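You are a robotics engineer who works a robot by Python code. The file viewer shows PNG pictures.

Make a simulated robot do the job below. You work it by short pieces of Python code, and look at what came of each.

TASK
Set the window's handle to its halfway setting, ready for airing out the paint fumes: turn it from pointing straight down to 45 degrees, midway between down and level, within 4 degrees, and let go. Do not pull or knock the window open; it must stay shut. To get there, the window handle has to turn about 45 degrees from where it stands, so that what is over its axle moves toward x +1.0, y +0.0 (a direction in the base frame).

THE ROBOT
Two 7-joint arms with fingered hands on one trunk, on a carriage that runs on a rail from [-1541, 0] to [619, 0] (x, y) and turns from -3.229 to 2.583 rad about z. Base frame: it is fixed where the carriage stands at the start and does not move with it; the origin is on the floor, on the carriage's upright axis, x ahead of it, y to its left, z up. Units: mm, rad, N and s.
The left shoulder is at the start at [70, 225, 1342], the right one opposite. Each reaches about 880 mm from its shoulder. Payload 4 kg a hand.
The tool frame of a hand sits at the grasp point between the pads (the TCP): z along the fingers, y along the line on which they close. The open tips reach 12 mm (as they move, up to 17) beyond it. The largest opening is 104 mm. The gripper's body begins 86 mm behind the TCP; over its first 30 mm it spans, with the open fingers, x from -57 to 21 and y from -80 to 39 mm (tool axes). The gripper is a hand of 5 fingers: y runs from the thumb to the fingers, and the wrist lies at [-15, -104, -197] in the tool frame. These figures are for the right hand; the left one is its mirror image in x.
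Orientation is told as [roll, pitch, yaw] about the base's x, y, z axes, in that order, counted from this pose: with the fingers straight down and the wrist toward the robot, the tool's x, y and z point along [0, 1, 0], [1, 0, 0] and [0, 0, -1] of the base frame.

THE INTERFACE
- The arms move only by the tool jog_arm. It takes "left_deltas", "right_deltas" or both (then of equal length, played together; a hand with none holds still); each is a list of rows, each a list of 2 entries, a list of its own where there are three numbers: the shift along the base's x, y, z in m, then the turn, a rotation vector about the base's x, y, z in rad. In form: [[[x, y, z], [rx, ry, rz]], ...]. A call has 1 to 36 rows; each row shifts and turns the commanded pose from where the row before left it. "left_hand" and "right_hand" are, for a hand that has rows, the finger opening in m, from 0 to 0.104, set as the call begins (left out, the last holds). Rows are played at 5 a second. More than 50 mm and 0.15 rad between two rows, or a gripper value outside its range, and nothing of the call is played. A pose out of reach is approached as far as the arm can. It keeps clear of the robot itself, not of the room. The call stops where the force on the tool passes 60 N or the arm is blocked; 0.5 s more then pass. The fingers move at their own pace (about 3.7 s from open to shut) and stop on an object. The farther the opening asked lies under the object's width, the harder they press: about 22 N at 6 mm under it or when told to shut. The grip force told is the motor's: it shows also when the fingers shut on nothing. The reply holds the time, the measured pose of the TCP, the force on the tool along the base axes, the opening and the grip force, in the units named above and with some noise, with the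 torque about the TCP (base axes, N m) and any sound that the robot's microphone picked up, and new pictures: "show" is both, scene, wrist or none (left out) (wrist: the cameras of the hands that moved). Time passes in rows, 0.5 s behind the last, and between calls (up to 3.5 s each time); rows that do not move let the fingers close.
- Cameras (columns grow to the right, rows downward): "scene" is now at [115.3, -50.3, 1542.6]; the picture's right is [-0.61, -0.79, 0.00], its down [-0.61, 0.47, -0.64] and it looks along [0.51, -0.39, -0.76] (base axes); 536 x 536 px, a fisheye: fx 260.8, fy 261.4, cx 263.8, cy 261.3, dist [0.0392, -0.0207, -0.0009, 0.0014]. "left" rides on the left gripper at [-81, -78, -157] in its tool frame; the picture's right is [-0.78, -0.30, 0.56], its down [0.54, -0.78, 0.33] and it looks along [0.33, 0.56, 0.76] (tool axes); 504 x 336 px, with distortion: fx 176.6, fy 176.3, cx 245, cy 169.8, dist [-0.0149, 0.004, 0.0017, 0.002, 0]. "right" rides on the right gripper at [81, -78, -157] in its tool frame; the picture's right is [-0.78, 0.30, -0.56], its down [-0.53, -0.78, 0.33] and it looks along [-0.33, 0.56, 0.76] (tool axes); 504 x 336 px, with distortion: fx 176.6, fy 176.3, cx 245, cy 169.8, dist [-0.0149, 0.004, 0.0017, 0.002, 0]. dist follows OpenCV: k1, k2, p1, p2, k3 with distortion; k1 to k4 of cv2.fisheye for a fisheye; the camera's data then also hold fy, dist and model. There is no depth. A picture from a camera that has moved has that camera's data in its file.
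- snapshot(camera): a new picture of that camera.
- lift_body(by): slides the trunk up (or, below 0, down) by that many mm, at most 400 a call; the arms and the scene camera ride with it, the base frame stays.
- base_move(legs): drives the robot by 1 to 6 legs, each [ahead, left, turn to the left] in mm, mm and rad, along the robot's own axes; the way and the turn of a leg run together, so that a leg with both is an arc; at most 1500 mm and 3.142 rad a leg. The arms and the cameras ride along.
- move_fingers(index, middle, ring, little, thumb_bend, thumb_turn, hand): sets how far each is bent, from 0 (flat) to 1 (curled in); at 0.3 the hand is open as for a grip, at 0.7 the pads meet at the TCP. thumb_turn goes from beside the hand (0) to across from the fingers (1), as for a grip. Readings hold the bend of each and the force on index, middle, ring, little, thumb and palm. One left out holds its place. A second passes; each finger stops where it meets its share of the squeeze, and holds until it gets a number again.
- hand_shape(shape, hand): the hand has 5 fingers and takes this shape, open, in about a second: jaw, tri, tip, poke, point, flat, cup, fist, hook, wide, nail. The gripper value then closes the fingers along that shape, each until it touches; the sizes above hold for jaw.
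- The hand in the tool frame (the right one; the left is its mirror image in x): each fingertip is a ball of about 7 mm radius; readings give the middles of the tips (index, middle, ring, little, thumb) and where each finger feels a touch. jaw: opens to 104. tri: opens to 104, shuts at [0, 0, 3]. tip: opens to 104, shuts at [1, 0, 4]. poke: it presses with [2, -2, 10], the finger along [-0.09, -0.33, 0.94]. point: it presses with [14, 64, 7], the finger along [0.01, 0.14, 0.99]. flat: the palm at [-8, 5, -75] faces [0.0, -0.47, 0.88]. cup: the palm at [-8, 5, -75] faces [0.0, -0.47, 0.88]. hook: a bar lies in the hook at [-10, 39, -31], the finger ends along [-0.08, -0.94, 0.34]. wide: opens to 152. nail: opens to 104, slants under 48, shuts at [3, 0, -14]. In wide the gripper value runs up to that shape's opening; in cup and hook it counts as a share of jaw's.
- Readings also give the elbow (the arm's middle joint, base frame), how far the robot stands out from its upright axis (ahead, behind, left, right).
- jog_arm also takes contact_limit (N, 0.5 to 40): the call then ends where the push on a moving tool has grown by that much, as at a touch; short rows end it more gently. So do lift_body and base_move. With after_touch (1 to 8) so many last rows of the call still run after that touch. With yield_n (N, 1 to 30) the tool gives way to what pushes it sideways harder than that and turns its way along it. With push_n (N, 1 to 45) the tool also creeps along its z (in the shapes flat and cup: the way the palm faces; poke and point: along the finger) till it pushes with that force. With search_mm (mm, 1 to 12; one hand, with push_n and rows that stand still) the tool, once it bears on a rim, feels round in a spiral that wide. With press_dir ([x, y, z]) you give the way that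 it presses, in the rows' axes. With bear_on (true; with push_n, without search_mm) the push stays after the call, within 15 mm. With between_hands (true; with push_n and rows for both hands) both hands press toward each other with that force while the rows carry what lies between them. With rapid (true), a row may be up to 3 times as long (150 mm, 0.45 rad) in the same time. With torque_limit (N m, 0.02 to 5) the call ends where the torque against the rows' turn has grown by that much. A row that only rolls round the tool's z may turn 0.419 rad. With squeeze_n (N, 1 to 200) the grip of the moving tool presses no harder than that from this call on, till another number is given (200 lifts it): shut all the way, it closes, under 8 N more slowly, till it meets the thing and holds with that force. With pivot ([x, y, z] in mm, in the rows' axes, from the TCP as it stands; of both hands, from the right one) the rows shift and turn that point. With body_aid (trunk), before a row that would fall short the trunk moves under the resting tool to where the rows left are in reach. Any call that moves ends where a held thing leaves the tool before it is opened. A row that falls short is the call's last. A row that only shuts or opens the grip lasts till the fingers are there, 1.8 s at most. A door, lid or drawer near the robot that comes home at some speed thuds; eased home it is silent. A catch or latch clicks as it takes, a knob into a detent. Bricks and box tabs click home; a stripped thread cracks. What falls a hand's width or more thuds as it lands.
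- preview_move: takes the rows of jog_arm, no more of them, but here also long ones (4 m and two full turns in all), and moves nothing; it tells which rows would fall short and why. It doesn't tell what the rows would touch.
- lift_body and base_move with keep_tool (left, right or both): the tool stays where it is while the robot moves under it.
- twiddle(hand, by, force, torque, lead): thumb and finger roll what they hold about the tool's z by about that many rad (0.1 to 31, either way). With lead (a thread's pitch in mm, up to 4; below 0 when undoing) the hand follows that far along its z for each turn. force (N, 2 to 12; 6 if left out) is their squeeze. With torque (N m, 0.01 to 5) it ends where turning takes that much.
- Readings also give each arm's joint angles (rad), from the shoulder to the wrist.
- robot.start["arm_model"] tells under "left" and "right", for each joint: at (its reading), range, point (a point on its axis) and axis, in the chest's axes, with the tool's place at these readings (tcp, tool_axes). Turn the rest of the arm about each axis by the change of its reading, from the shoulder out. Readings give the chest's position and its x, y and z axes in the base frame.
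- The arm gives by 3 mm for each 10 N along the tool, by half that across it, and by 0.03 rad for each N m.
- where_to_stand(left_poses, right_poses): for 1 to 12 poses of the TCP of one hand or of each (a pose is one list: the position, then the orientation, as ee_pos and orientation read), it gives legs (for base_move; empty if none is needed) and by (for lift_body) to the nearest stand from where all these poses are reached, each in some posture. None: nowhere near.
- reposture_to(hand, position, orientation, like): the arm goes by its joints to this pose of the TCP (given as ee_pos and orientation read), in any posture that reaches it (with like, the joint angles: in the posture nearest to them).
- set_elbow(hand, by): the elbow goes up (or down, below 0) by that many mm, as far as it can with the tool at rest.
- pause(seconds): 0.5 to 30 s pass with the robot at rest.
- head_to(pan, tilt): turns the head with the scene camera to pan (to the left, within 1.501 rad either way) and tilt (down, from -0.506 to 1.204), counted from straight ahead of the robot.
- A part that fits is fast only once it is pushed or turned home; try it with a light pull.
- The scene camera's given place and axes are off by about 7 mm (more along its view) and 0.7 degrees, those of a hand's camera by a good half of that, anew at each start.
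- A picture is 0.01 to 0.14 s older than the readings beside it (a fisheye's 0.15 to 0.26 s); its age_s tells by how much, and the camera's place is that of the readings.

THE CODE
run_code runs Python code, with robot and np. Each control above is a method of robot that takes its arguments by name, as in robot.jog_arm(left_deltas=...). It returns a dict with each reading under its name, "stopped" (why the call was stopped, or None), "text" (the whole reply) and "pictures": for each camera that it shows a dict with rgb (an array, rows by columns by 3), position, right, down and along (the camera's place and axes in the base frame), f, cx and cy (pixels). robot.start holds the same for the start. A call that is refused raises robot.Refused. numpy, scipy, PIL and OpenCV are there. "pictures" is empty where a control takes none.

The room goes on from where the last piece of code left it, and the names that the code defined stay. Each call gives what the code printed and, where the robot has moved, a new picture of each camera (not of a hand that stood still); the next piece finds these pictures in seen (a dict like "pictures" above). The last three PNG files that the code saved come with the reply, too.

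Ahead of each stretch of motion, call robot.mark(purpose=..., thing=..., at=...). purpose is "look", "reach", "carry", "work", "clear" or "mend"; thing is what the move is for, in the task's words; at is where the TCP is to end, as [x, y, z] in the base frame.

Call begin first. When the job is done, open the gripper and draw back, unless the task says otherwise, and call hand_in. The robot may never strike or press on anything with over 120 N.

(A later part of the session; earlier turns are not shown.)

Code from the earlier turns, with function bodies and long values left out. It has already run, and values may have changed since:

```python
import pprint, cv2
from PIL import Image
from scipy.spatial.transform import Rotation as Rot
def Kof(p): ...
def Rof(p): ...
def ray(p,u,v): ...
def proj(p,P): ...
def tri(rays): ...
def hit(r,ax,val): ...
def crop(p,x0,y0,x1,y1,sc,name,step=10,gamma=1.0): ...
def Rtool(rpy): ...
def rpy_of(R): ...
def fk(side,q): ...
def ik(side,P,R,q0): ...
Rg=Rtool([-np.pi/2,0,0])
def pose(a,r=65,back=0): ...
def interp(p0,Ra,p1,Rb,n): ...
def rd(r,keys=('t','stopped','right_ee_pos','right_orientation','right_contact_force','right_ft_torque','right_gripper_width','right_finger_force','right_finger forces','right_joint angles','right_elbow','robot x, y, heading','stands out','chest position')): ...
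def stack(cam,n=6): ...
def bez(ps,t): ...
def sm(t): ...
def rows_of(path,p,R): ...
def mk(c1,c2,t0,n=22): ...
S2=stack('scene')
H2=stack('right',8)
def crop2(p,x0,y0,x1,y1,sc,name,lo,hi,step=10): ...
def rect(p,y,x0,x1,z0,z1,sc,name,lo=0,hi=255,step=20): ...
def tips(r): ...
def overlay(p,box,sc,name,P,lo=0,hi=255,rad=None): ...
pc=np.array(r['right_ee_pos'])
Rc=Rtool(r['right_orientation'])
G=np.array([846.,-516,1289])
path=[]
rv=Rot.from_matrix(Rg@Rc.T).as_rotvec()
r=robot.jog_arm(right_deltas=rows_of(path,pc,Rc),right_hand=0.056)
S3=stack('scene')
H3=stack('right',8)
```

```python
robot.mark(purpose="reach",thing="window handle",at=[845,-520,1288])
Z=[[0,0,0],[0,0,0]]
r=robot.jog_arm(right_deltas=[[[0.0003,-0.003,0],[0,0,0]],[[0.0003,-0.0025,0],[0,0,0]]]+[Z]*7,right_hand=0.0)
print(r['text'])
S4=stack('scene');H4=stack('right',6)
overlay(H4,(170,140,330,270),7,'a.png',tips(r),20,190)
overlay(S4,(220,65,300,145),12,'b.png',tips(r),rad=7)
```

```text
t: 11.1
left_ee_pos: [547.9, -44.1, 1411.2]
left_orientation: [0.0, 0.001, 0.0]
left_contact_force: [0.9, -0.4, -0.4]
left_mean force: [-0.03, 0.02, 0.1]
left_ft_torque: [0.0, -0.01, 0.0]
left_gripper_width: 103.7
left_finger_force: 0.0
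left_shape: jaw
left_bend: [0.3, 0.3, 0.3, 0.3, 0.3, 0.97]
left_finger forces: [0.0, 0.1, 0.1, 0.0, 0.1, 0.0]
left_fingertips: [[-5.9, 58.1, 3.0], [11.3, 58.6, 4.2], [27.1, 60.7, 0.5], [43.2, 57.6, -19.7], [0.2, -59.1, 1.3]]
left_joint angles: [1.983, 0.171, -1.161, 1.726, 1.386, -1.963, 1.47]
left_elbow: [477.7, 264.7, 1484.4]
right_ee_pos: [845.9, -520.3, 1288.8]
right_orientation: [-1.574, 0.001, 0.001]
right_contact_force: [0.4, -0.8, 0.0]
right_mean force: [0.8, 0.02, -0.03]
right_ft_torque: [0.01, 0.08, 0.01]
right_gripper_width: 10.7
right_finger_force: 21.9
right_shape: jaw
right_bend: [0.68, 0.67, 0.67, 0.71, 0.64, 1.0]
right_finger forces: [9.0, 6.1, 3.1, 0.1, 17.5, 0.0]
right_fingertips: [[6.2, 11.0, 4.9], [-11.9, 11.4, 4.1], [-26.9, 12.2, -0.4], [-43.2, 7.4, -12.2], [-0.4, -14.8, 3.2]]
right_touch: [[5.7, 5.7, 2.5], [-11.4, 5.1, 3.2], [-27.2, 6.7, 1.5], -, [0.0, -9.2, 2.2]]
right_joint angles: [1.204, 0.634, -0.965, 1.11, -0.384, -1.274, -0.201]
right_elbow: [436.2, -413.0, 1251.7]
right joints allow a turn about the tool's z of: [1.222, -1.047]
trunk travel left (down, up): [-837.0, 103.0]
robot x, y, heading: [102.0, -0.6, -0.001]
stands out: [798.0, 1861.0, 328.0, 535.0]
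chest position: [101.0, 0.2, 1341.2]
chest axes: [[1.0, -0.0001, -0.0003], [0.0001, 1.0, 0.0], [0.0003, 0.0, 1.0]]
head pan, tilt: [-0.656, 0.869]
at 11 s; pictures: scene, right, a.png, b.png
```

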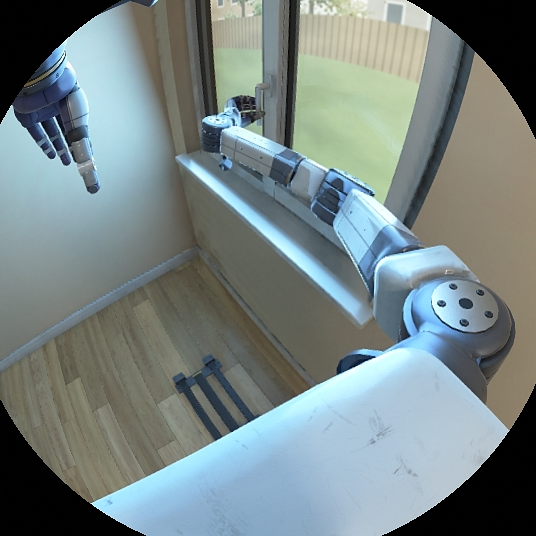

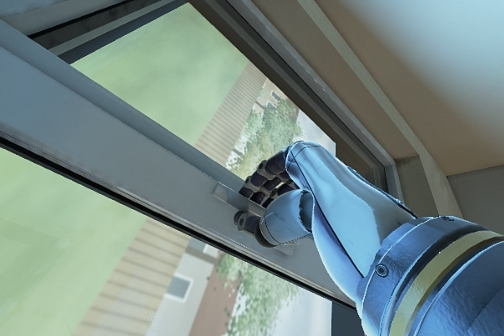

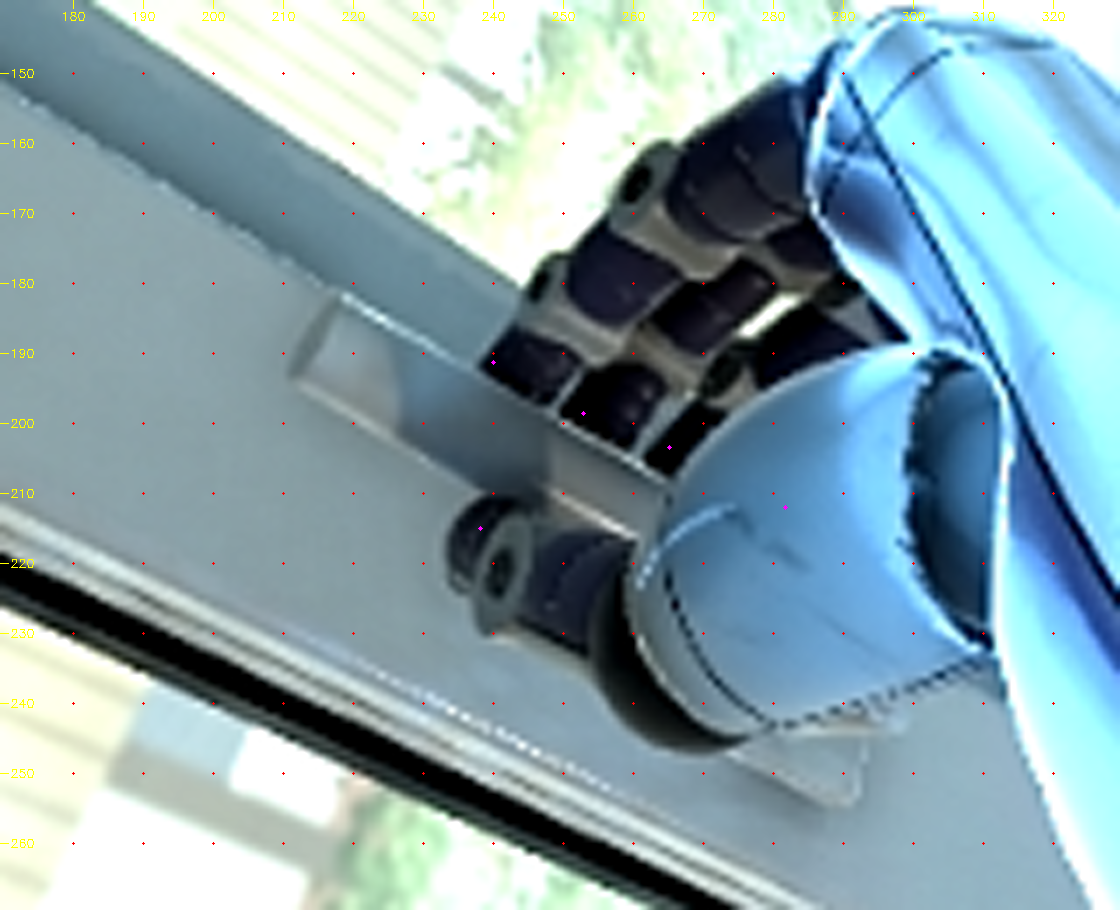

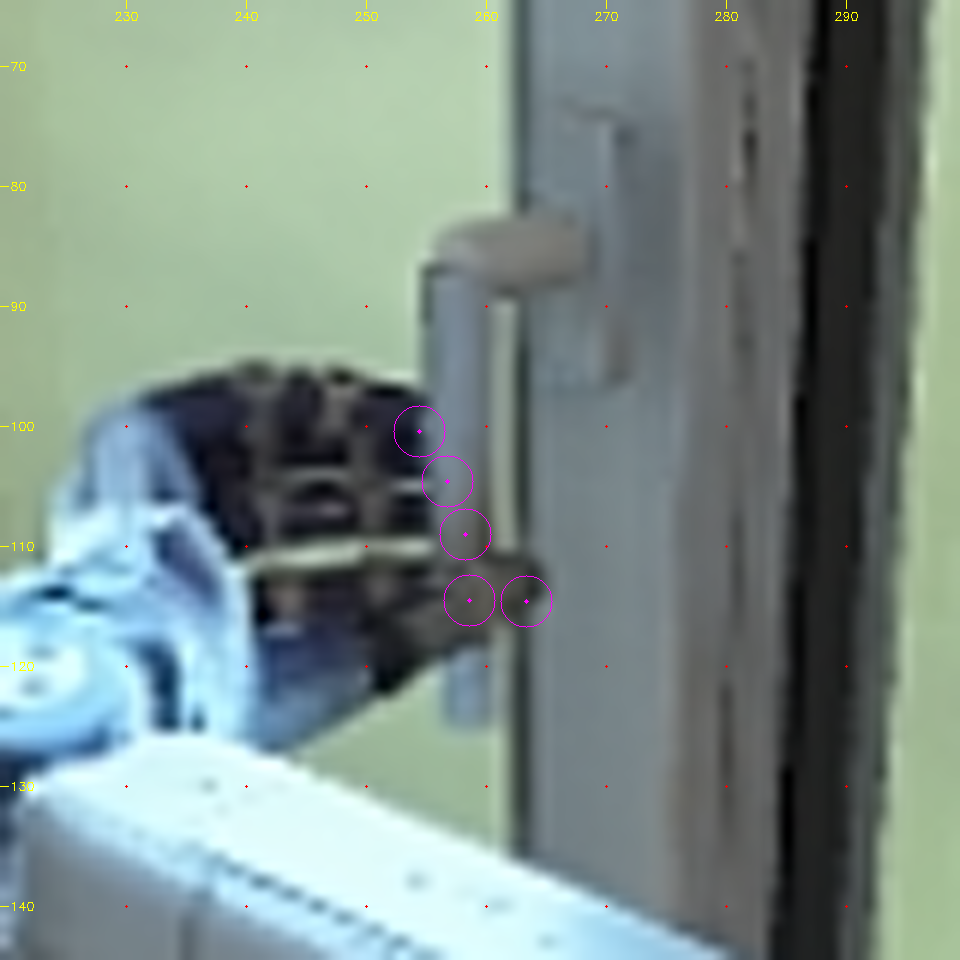

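```python
g0=r
n=14
ts=np.linspace(0,1,n+1);a=np.deg2rad(45)*(0.6*sm(ts)+0.4*ts)
rows=[[[0,0,0],[0,float(d),0]] for d in np.diff(a)]+[Z,Z]
piv=np.array([-1.8,0,82.5]);AX=np.array(r['right_ee_pos'])+piv
end=AX-Rot.from_rotvec([0,np.pi/4,0]).apply(piv)
robot.mark(purpose="work",thing="window handle",at=end.round().tolist())
r=robot.jog_arm(right_deltas=rows,pivot=piv.tolist(),contact_limit=32)
print('\n'.join(l for l in r['text'].split('\n') if not l.startswith('left')),end)
S5=stack('scene');H5=stack('right',6)
overlay(H5,(170,140,330,270),7,'a.png',tips(r),20,190)
overlay(S5,(220,65,300,145),12,'b.png',tips(r),rad=7)
_=rect(H5,-520,700,900,1220,1420,4.5,'c.png',30,170)
```

```text
t: 13.2
right_ee_pos: [835.9, -517.9, 1292.4]
right_orientation: [-1.576, 0.31, 0.034]
right_contact_force: [17.4, -3.7, -1.3]
right_ft_torque: [0.0, -0.01, 0.08]
right_gripper_width: 9.6
right_finger_force: 22.0
right_shape: jaw
right_bend: [0.56, 0.6, 0.65, 0.71, 0.67, 1.0]
right_finger forces: [17.6, 10.4, 2.9, 0.0, 14.3, 0.0]
right_fingertips: [[4.5, 23.0, 5.3], [-10.3, 17.2, 7.2], [-27.5, 13.5, 1.0], [-43.2, 7.4, -12.2], [4.3, -4.4, 0.1]]
right_touch: [[6.3, 18.2, 4.8], [-8.7, 13.6, 5.0], [-27.9, 9.0, 2.2], -, [2.8, 1.2, 1.0]]
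right_joint angles: [1.241, 0.67, -0.946, 1.194, -0.155, -1.363, -0.572]
right_elbow: [435.4, -424.7, 1262.5]
right joints allow a turn about the tool's z of: [1.745, -1.047]
trunk travel left (down, up): [-836.0, 104.0]
robot x, y, heading: [101.9, -0.6, -0.001]
stands out: [793.0, 1861.0, 328.0, 534.0]
chest position: [104.8, -1.5, 1341.2]
chest axes: [[1.0, -0.0004, -0.0045], [0.0004, 1.0, 0.0004], [0.0045, -0.0004, 1.0]]
head pan, tilt: [-0.656, 0.869]
stopped in row 8 (right hand): the force on the tool changed by as much as was asked; the commanded pose now lies on the row's line, as far along as the tool got [ 787.036 -520.3   1311.691]
at 13 s; pictures: scene, right, left, a.png, b.png, c.png
```

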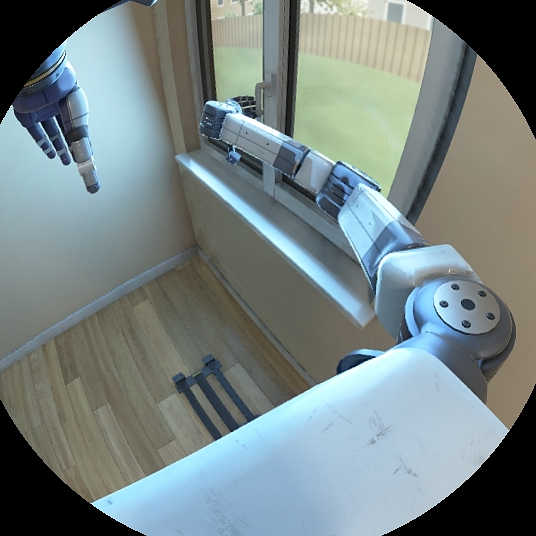

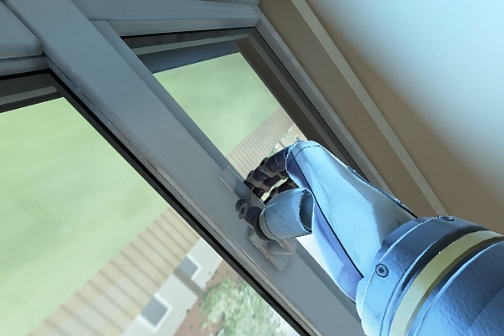

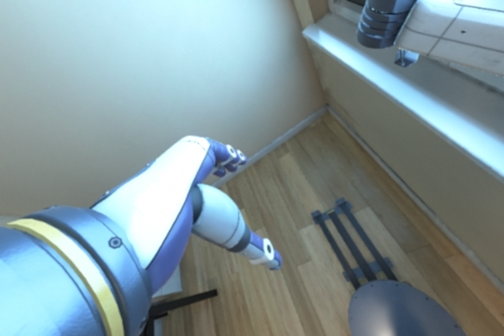

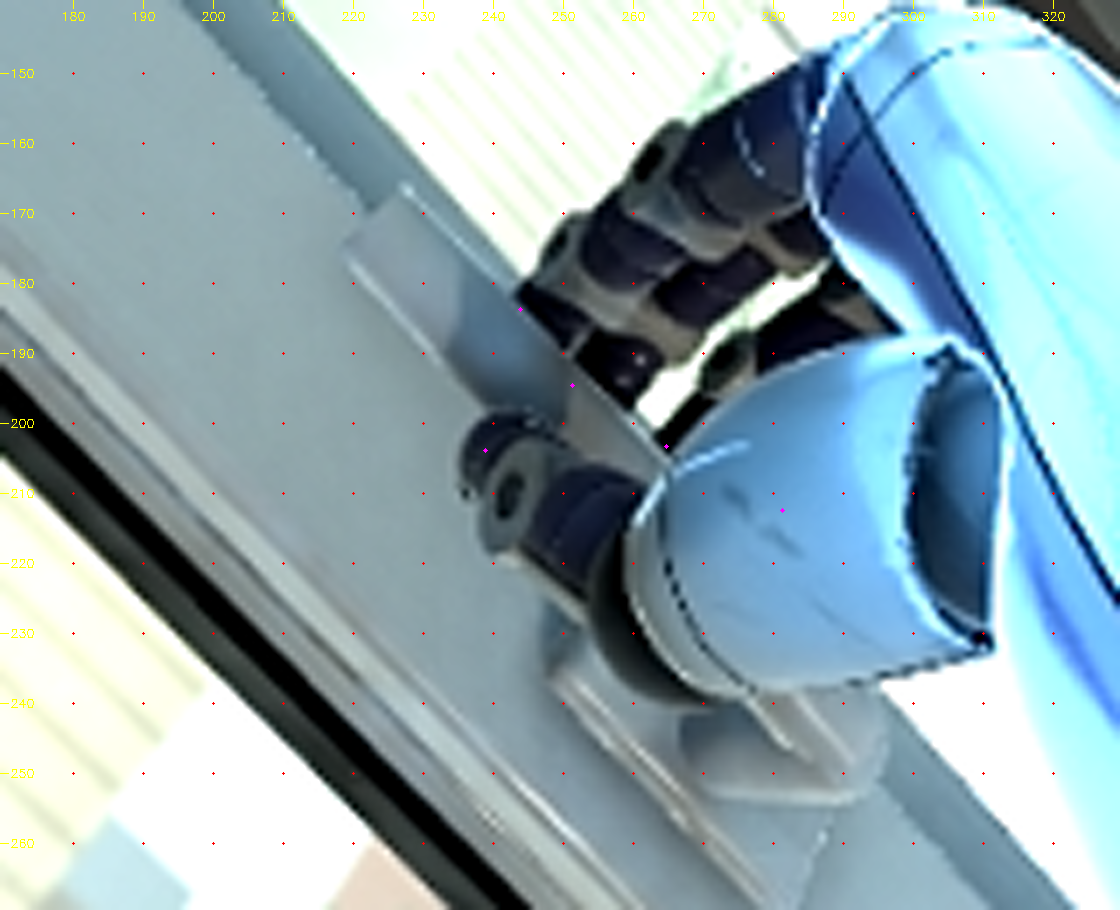

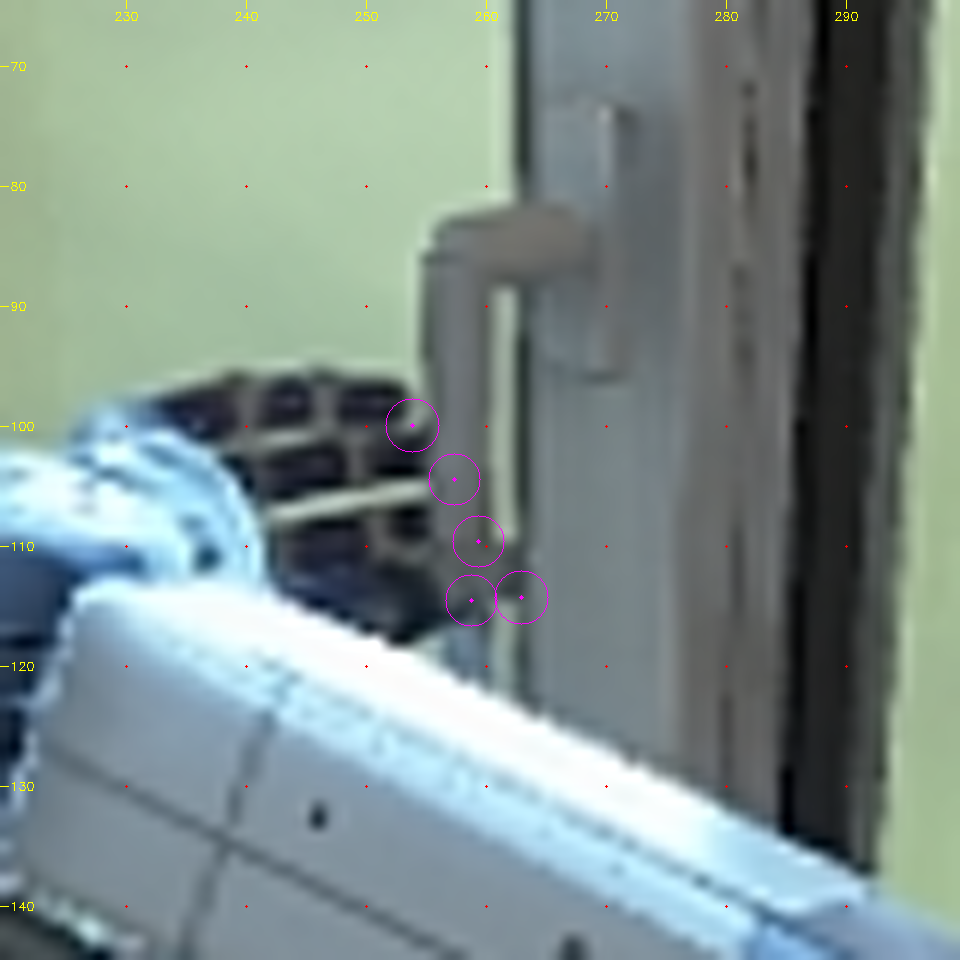

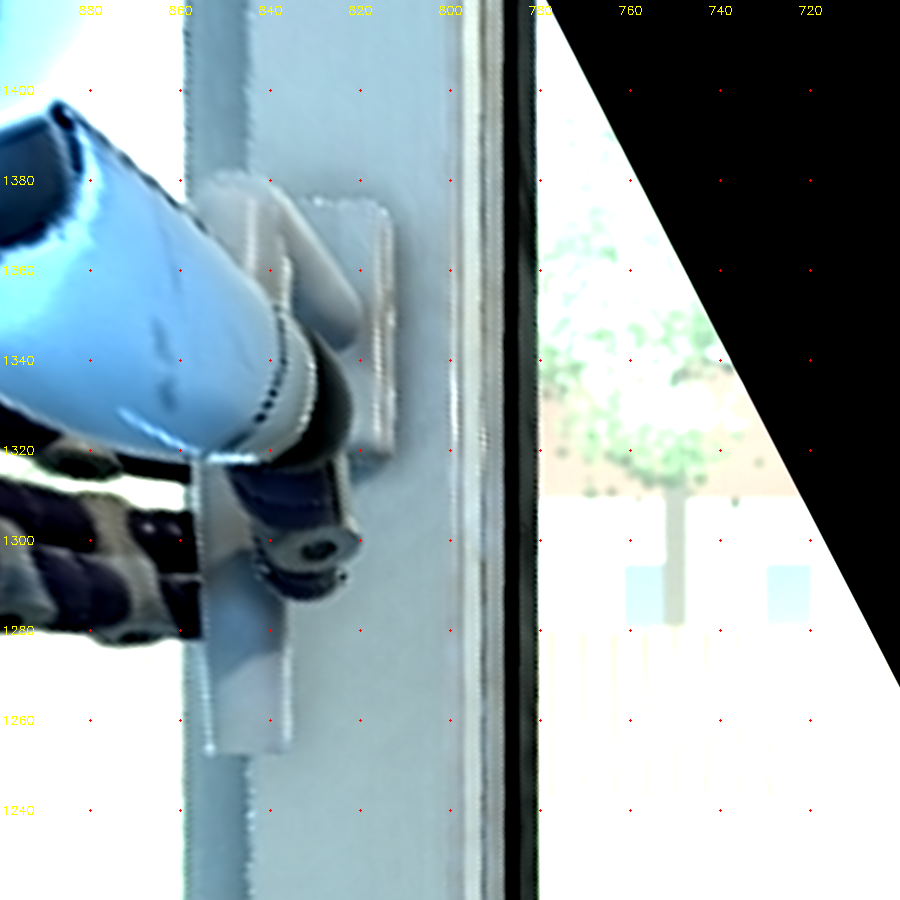

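```python
def show(r): print('\n'.join(l for l in r['text'].split('\n') if not l.startswith(('left','trunk','head','stands','robot x'))))
robot.mark(purpose="work",thing="window handle",at=[805,-522,1298])
rows=[[[-0.030/8,-0.008/8,0.003/8],[0,0,0]] for i in range(8)]+[Z,Z]
r=robot.jog_arm(right_deltas=rows,contact_limit=31)
show(r)
S6=stack('scene',4);H6=stack('right',6)
overlay(H6,(170,140,330,270),7,'a.png',tips(r),20,190)
overlay(S6,(220,65,300,145),12,'b.png',tips(r),rad=7)
_=rect(H6,-520,700,900,1220,1420,4.5,'c.png',30,170)
```

```text
t: 15.7
right_ee_pos: [818.9, -517.3, 1293.7]
right_orientation: [-1.58, 0.313, 0.054]
right_contact_force: [38.8, 3.5, -0.8]
right_mean force: [39.29, 3.27, -0.69]
right_ft_torque: [-0.2, 0.06, 0.24]
right_gripper_width: 10.9
right_finger_force: 22.2
right_shape: jaw
right_bend: [0.52, 0.55, 0.58, 0.7, 0.78, 1.0]
right_finger forces: [23.2, 15.6, 5.7, 3.9, 8.5, 0.1]
right_fingertips: [[6.4, 27.5, 6.4], [-11.5, 24.3, 7.6], [-27.9, 23.0, 1.7], [-43.2, 7.4, -12.2], [2.2, 1.9, -2.0]]
right_touch: [[6.2, 24.7, 5.9], [-11.4, 20.7, 7.1], [-28.3, 17.4, 2.0], [-46.0, 6.7, -4.9], [1.6, 6.9, 0.5]]
right_joint angles: [1.197, 0.747, -0.925, 1.342, -0.129, -1.407, -0.586]
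right_elbow: [415.7, -444.6, 1257.7]
right joints allow a turn about the tool's z of: [2.094, -1.222]
chest position: [110.5, 1.4, 1341.6]
chest axes: [[1.0, 0.0002, -0.0092], [-0.0002, 1.0, -0.0007], [0.0092, 0.0007, 1.0]]
at 16 s; pictures: scene, right, left, a.png, b.png, c.png
```

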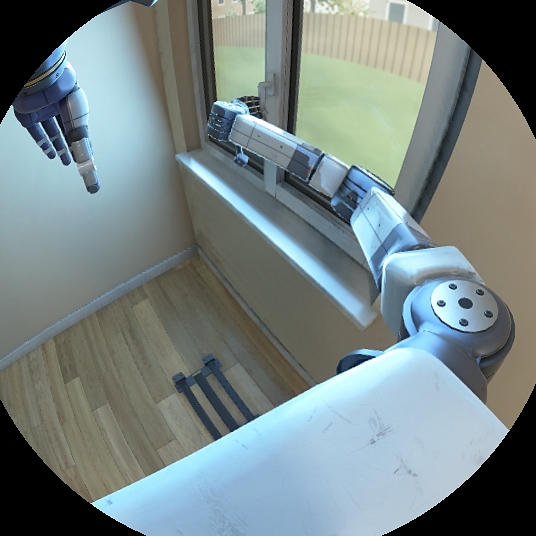

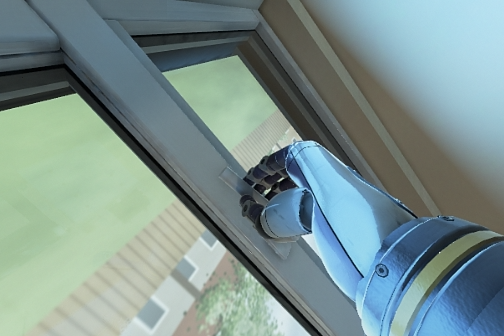

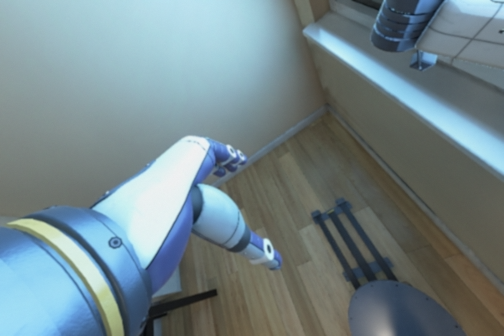

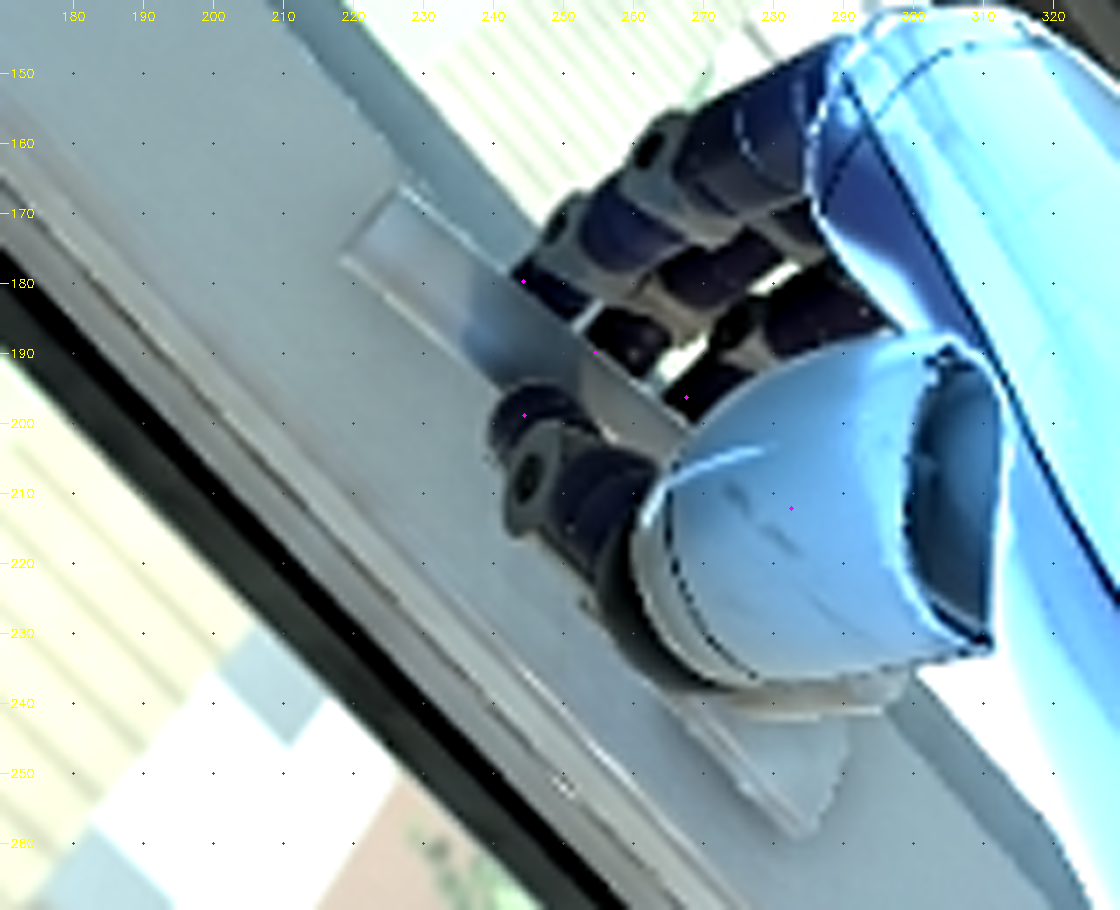

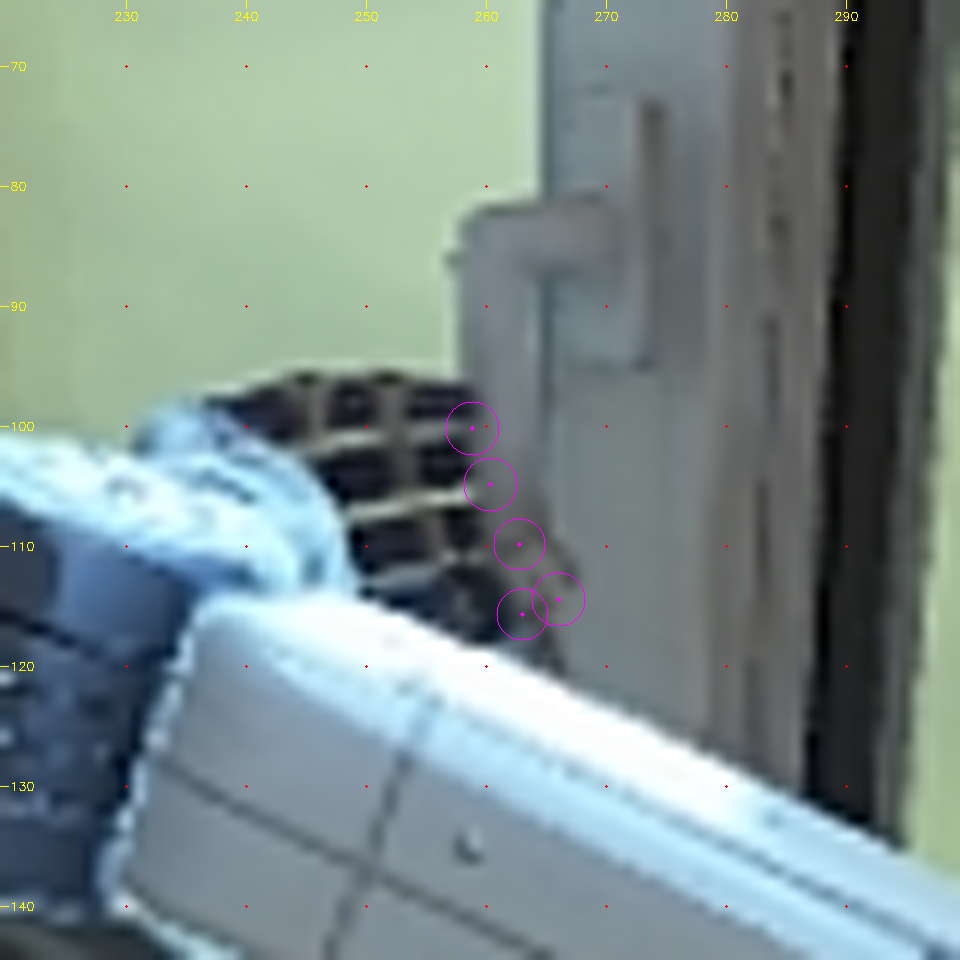

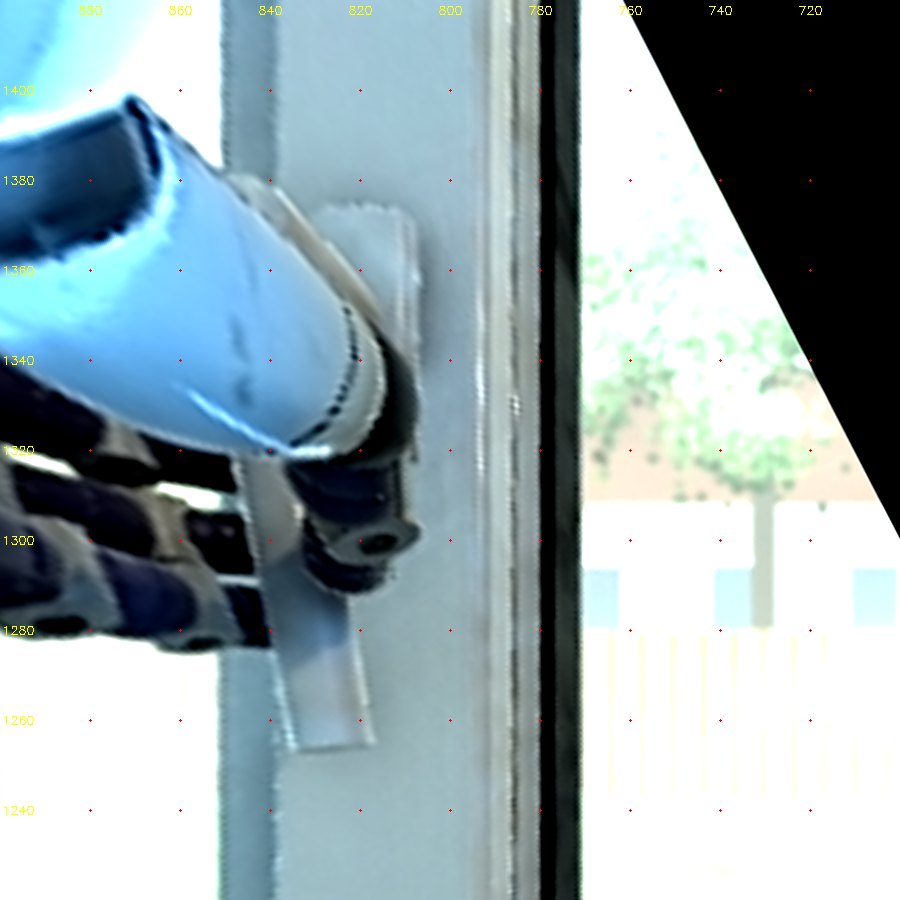

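```python
C=np.array([792.5,-528.3,1295.4])
def arc(C,deg,rot,n):
    ts=np.linspace(0,1,n+1);u=0.4*sm(ts)+0.6*ts
    P=[AX+Rot.from_rotvec([0,np.deg2rad(deg)*k,0]).apply(C-AX) for k in u]
    return [[((P[i+1]-P[i])/1000).tolist(),[0,float(rot*(u[i+1]-u[i])),0]] for i in range(n)],P[-1]
rows,C1=arc(C,20,0.30,8)
robot.mark(purpose="work",thing="window handle",at=[794,-518,1307])
r=robot.jog_arm(right_deltas=rows+[Z,Z],contact_limit=14)
show(r);print(C1)
H7=stack('right',6)
overlay(H7,(170,140,330,270),7,'a.png',tips(r),20,190)
_=rect(H7,-520,700,900,1220,1420,4.5,'c.png',30,170)
```

```text
t: 17.8
right_ee_pos: [800.2, -517.8, 1303.5]
right_orientation: [-1.561, 0.569, 0.075]
right_contact_force: [20.7, -2.5, -6.1]
right_ft_torque: [0.0, 0.0, 0.04]
right_gripper_width: 11.3
right_finger_force: 22.0
right_shape: jaw
right_bend: [0.53, 0.55, 0.59, 0.71, 0.79, 1.0]
right_finger forces: [19.9, 12.9, 3.3, 0.0, 14.8, 0.0]
right_fingertips: [[6.0, 26.4, 7.7], [-11.7, 23.1, 7.4], [-27.6, 22.0, 1.6], [-41.5, 6.8, -11.4], [2.6, 1.0, -3.0]]
right_touch: [[7.1, 21.7, 5.8], [-11.9, 19.0, 7.5], [-26.2, 16.5, 2.5], -, [2.0, 5.0, 0.0]]
right_joint angles: [1.257, 0.749, -0.92, 1.349, 0.035, -1.531, -0.855]
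right_elbow: [419.8, -448.3, 1272.9]
right joints allow a turn about the tool's z of: [2.618, -1.222]
chest position: [106.7, -0.1, 1341.8]
chest axes: [[1.0, -0.0007, -0.0068], [0.0007, 1.0, 0.0006], [0.0068, -0.0006, 1.0]]
stopped in row 8 (right hand): the force on the tool changed by as much as was asked; the commanded pose now lies on the row's line, as far along as the tool got
[ 769.653 -528.3   1317.626]
at 18 s; pictures: scene, right, left, a.png, c.png
```

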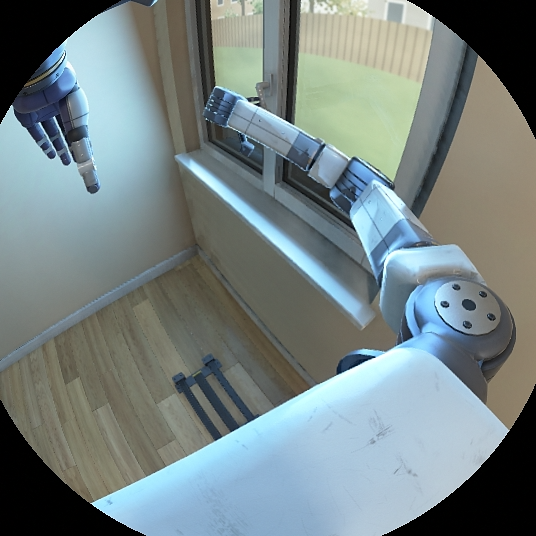

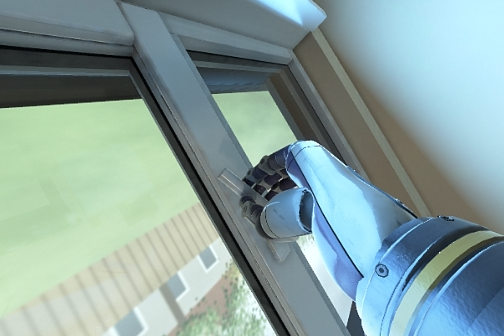

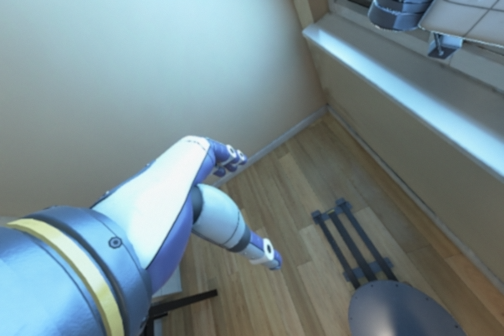

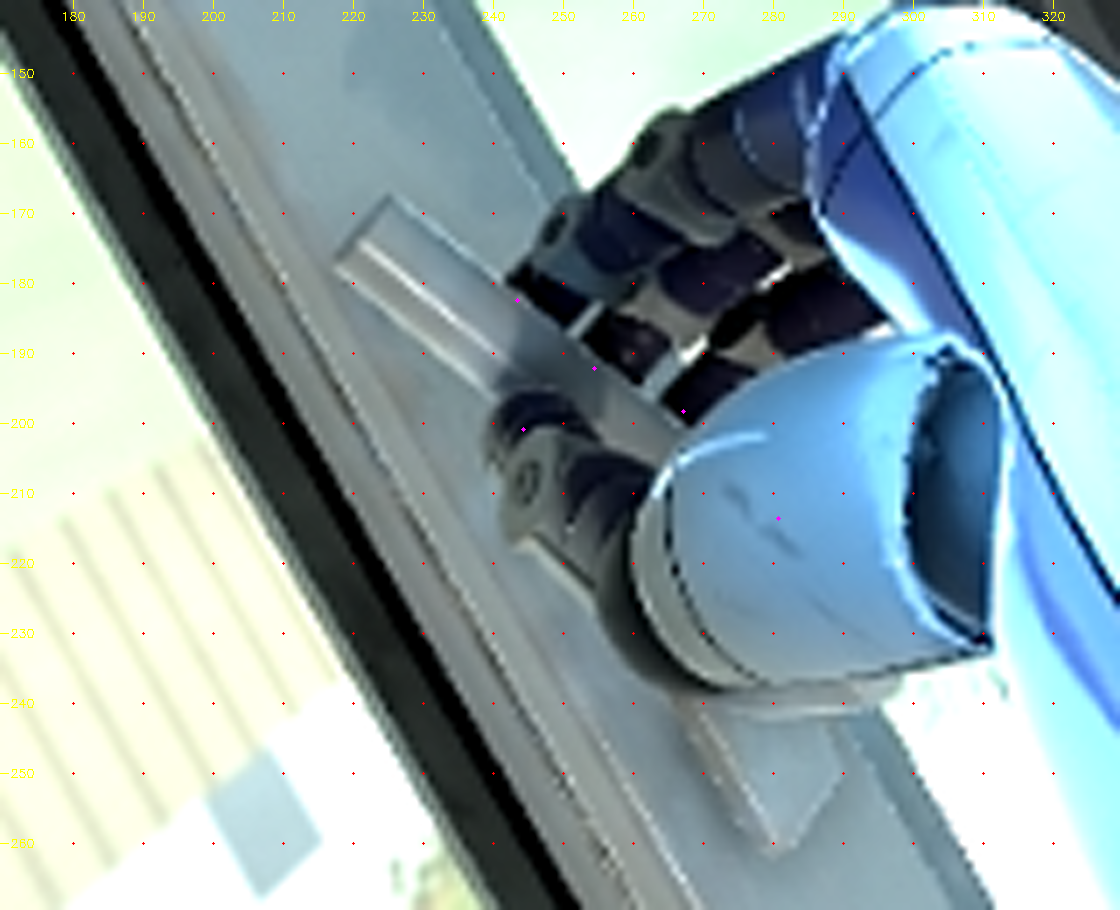

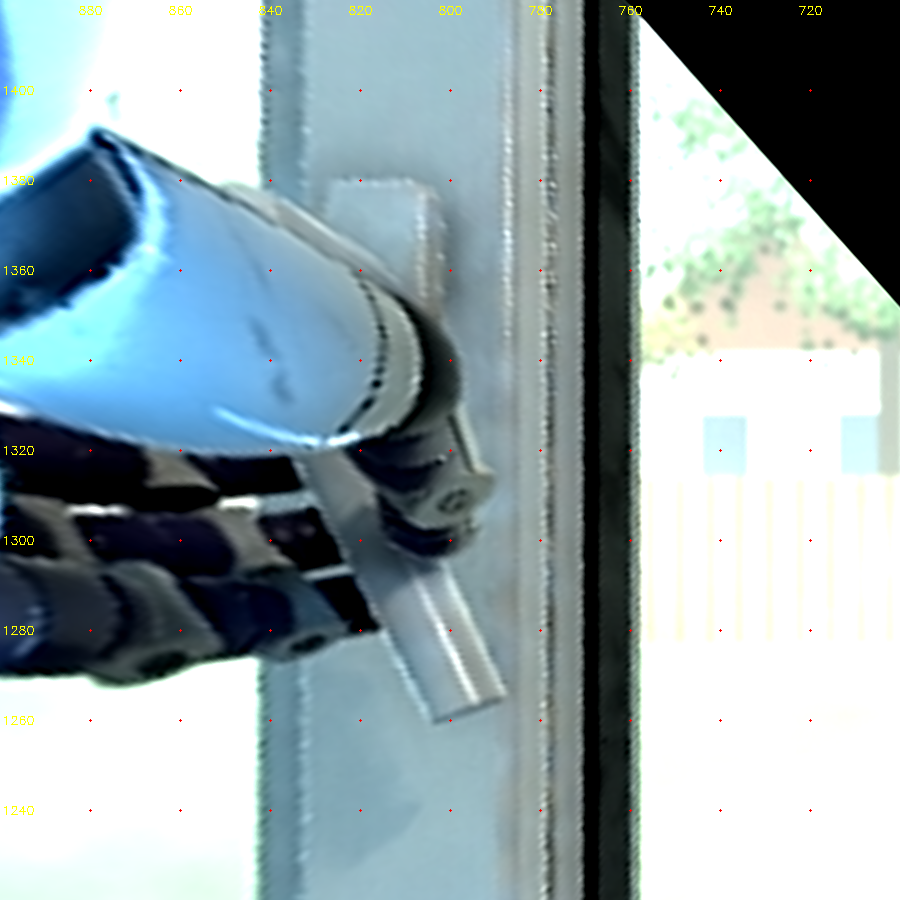

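```python
Cl=AX+Rot.from_rotvec([0,np.deg2rad(17.5),0]).apply(C-AX)
rows,C2=arc(Cl,19.0,0.32,8)
tg=np.array([-np.cos(np.deg2rad(24.5)),0,np.sin(np.deg2rad(24.5))])
rows=[[(tg*0.005).tolist(),[0,0,0]]]*2+rows
robot.mark(purpose="work",thing="window handle",at=[777,-518,1323])
r=robot.jog_arm(right_deltas=rows+[Z,Z],contact_limit=36)
show(r);print(C2)
H8=stack('right',8);S8=stack('scene',4)
overlay(H8,(170,140,330,270),7,'a.png',tips(r),20,190)
overlay(S8,(220,65,300,145),12,'b.png',tips(r),rad=7)
_=rect(H8,-520,700,900,1220,1420,4.5,'c.png',30,170)
```

```text
t: 20.3
right_ee_pos: [782.4, -518.5, 1321.1]
right_orientation: [-1.512, 0.898, 0.12]
right_contact_force: [25.7, 1.0, -27.8]
right_mean force: [25.59, 0.02, -27.53]
right_ft_torque: [0.05, 0.0, 0.15]
right_gripper_width: 11.6
right_finger_force: 22.4
right_shape: jaw
right_bend: [0.51, 0.54, 0.57, 0.71, 0.79, 1.0]
right_finger forces: [25.1, 15.7, 4.3, 1.3, 7.7, 0.0]
right_fingertips: [[6.4, 29.1, 6.9], [-11.7, 24.5, 8.3], [-28.4, 23.9, 0.9], [-41.5, 6.8, -11.4], [2.9, 4.3, -2.8]]
right_touch: [[6.6, 25.5, 5.8], [-11.5, 22.2, 7.0], [-27.5, 18.5, 2.0], [-42.8, 7.8, -5.3], [1.8, 7.8, -0.4]]
right_joint angles: [1.363, 0.726, -0.93, 1.304, 0.192, -1.726, -1.168]
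right_elbow: [428.8, -435.9, 1297.4]
right joints allow a turn about the tool's z of: [3.142, -1.222]
chest position: [111.4, -3.4, 1340.8]
chest axes: [[1.0, 0.0001, -0.01], [-0.0001, 1.0, 0.0028], [0.01, -0.0028, 0.9999]]
[ 757.474 -528.3   1340.98 ]
at 20 s; pictures: scene, right, left, a.png, b.png, c.png
```

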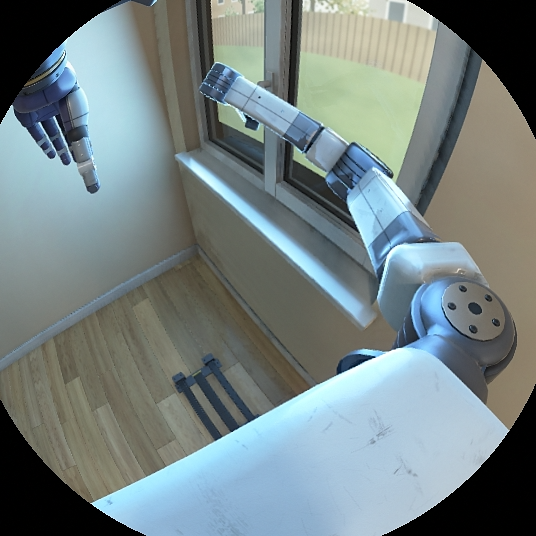

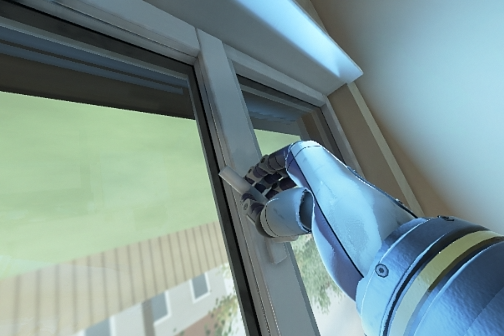

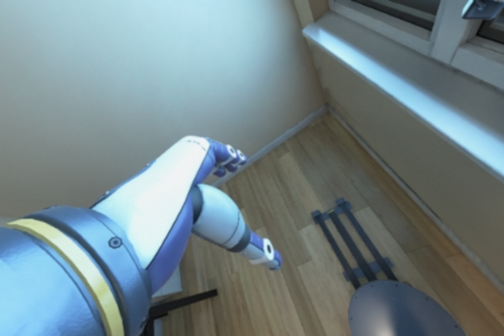

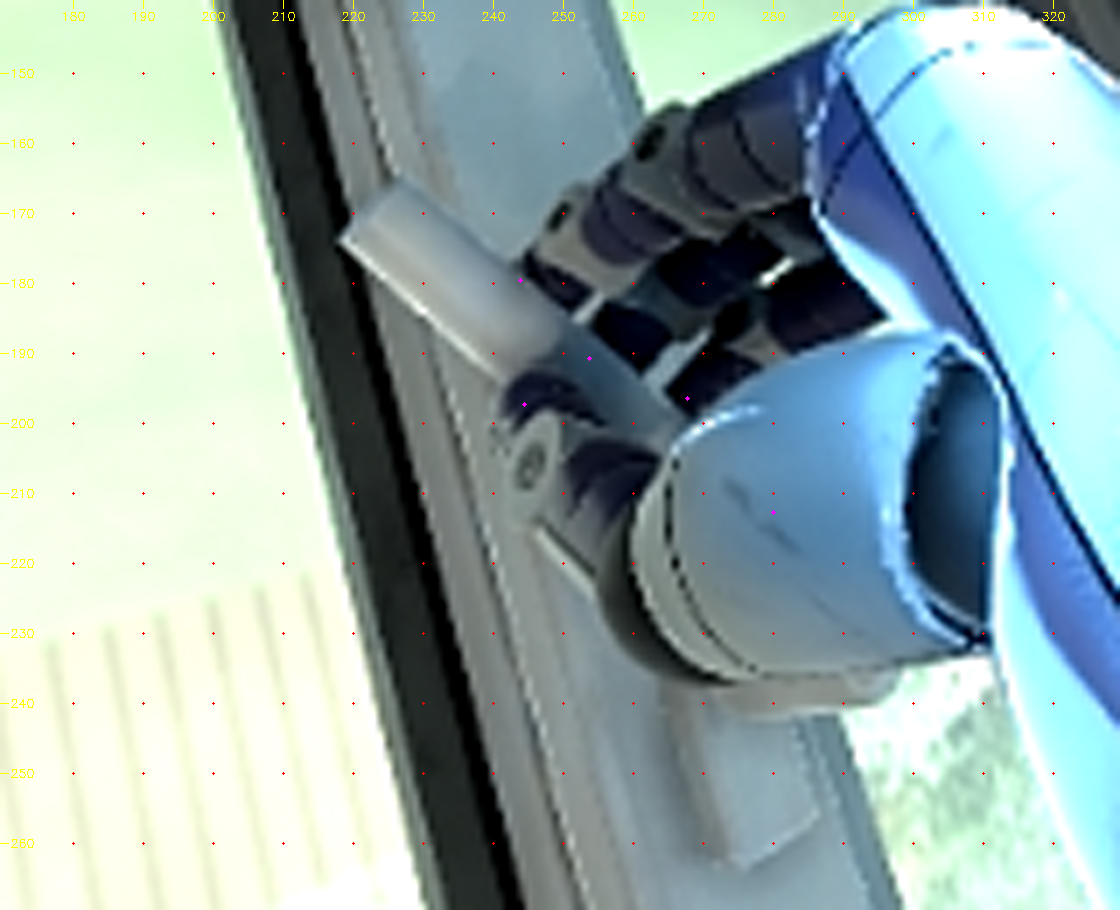

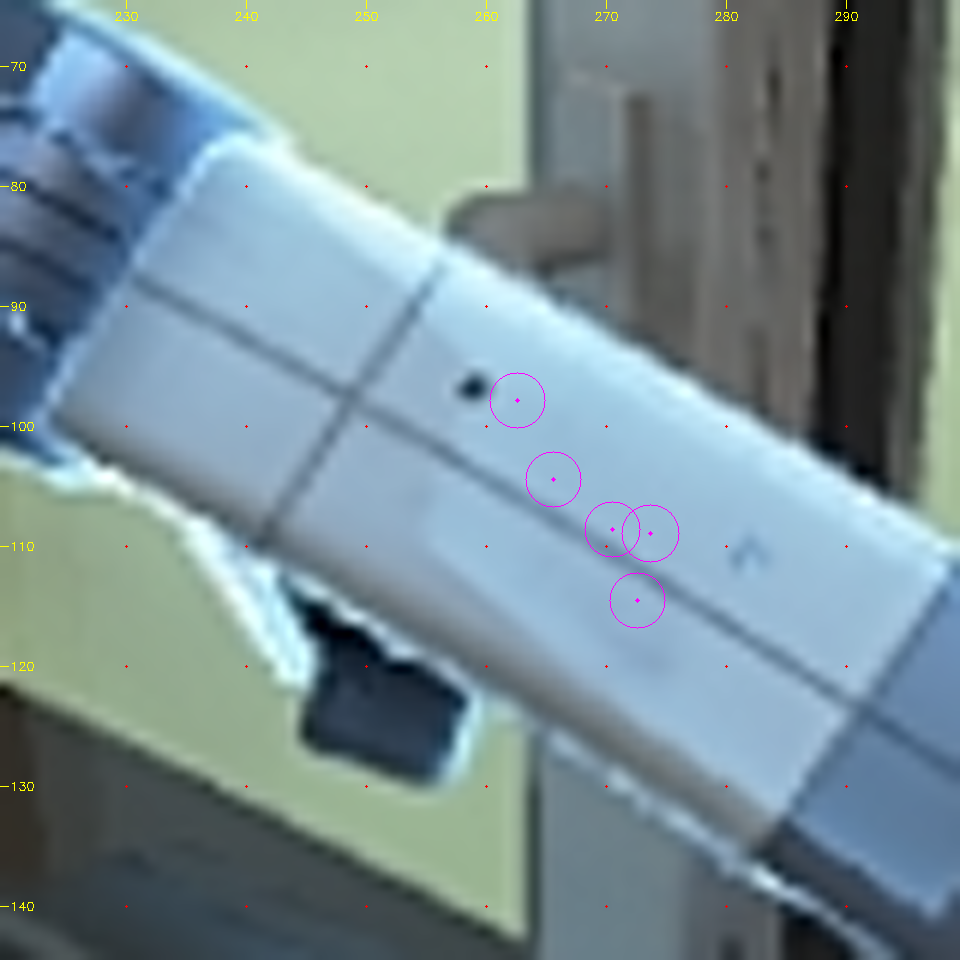

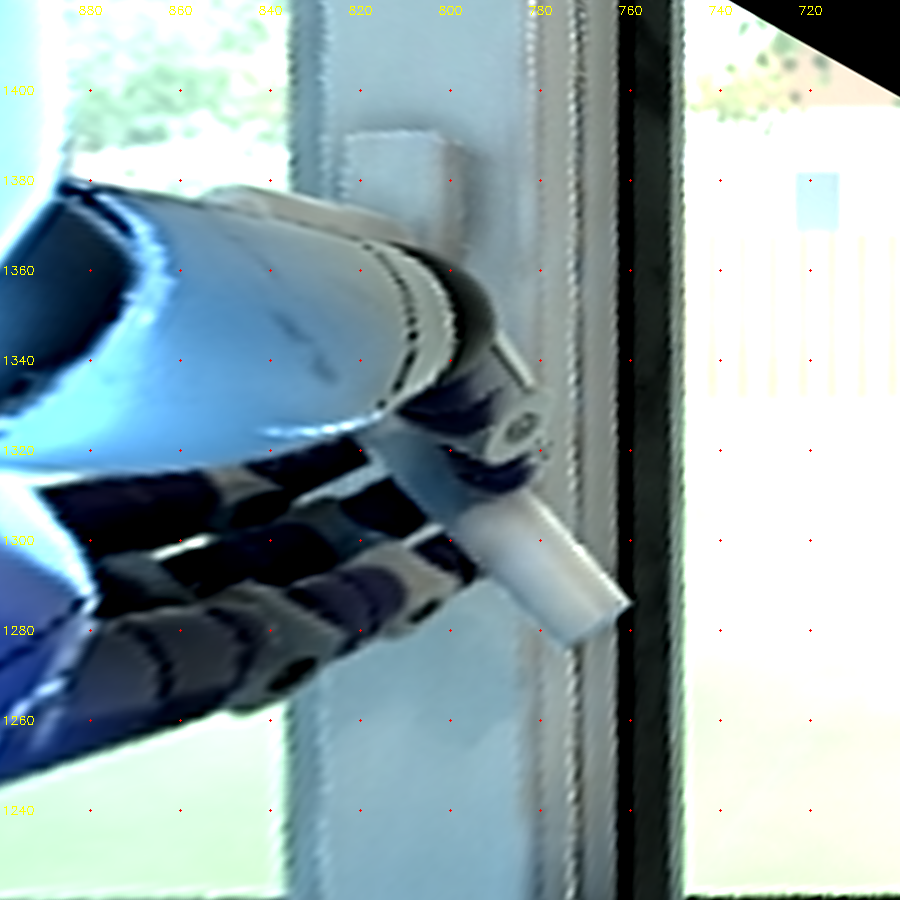

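```python
rows,C3=arc(C2,4.2,0.07,3)
robot.mark(purpose="work",thing="window handle",at=[779,-518,1326])
r=robot.jog_arm(right_deltas=rows+[Z,Z],contact_limit=16)
show(r);print(C3)
H9=stack('right',8)
_=rect(H9,-520,730,880,1250,1400,6.5,'c.png',30,170,step=10)
_=rect(H4,-520,770,920,1240,1390,6.5,'b.png',30,170,step=10)
```

```text
t: 21.5
right_ee_pos: [779.5, -519.6, 1325.7]
right_orientation: [-1.498, 0.973, 0.128]
right_contact_force: [21.6, 1.3, -31.2]
right_mean force: [22.49, 0.51, -31.2]
right_ft_torque: [0.03, 0.07, 0.21]
right_gripper_width: 11.8
right_finger_force: 22.3
right_shape: jaw
right_bend: [0.51, 0.54, 0.57, 0.71, 0.79, 1.0]
right_finger forces: [24.8, 15.8, 4.3, 1.8, 7.4, 0.0]
right_fingertips: [[6.4, 29.1, 6.9], [-11.7, 24.5, 8.3], [-28.4, 23.9, 0.9], [-41.5, 6.8, -11.4], [2.9, 4.3, -2.8]]
right_touch: [[6.4, 25.4, 5.6], [-11.2, 21.6, 6.9], [-27.5, 19.3, 1.2], [-43.2, 8.3, -4.6], [2.0, 7.8, -0.6]]
right_joint angles: [1.393, 0.71, -0.941, 1.269, 0.215, -1.766, -1.237]
right_elbow: [436.1, -434.9, 1303.5]
right joints allow a turn about the tool's z of: [3.316, -1.047]
chest position: [111.0, -3.7, 1340.8]
chest axes: [[1.0, 0.0001, -0.0096], [-0.0001, 1.0, 0.0031], [0.0096, -0.0031, 0.9999]]
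[ 755.486 -528.3   1347.406]
at 22 s; pictures: scene, right, c.png, b.png
```

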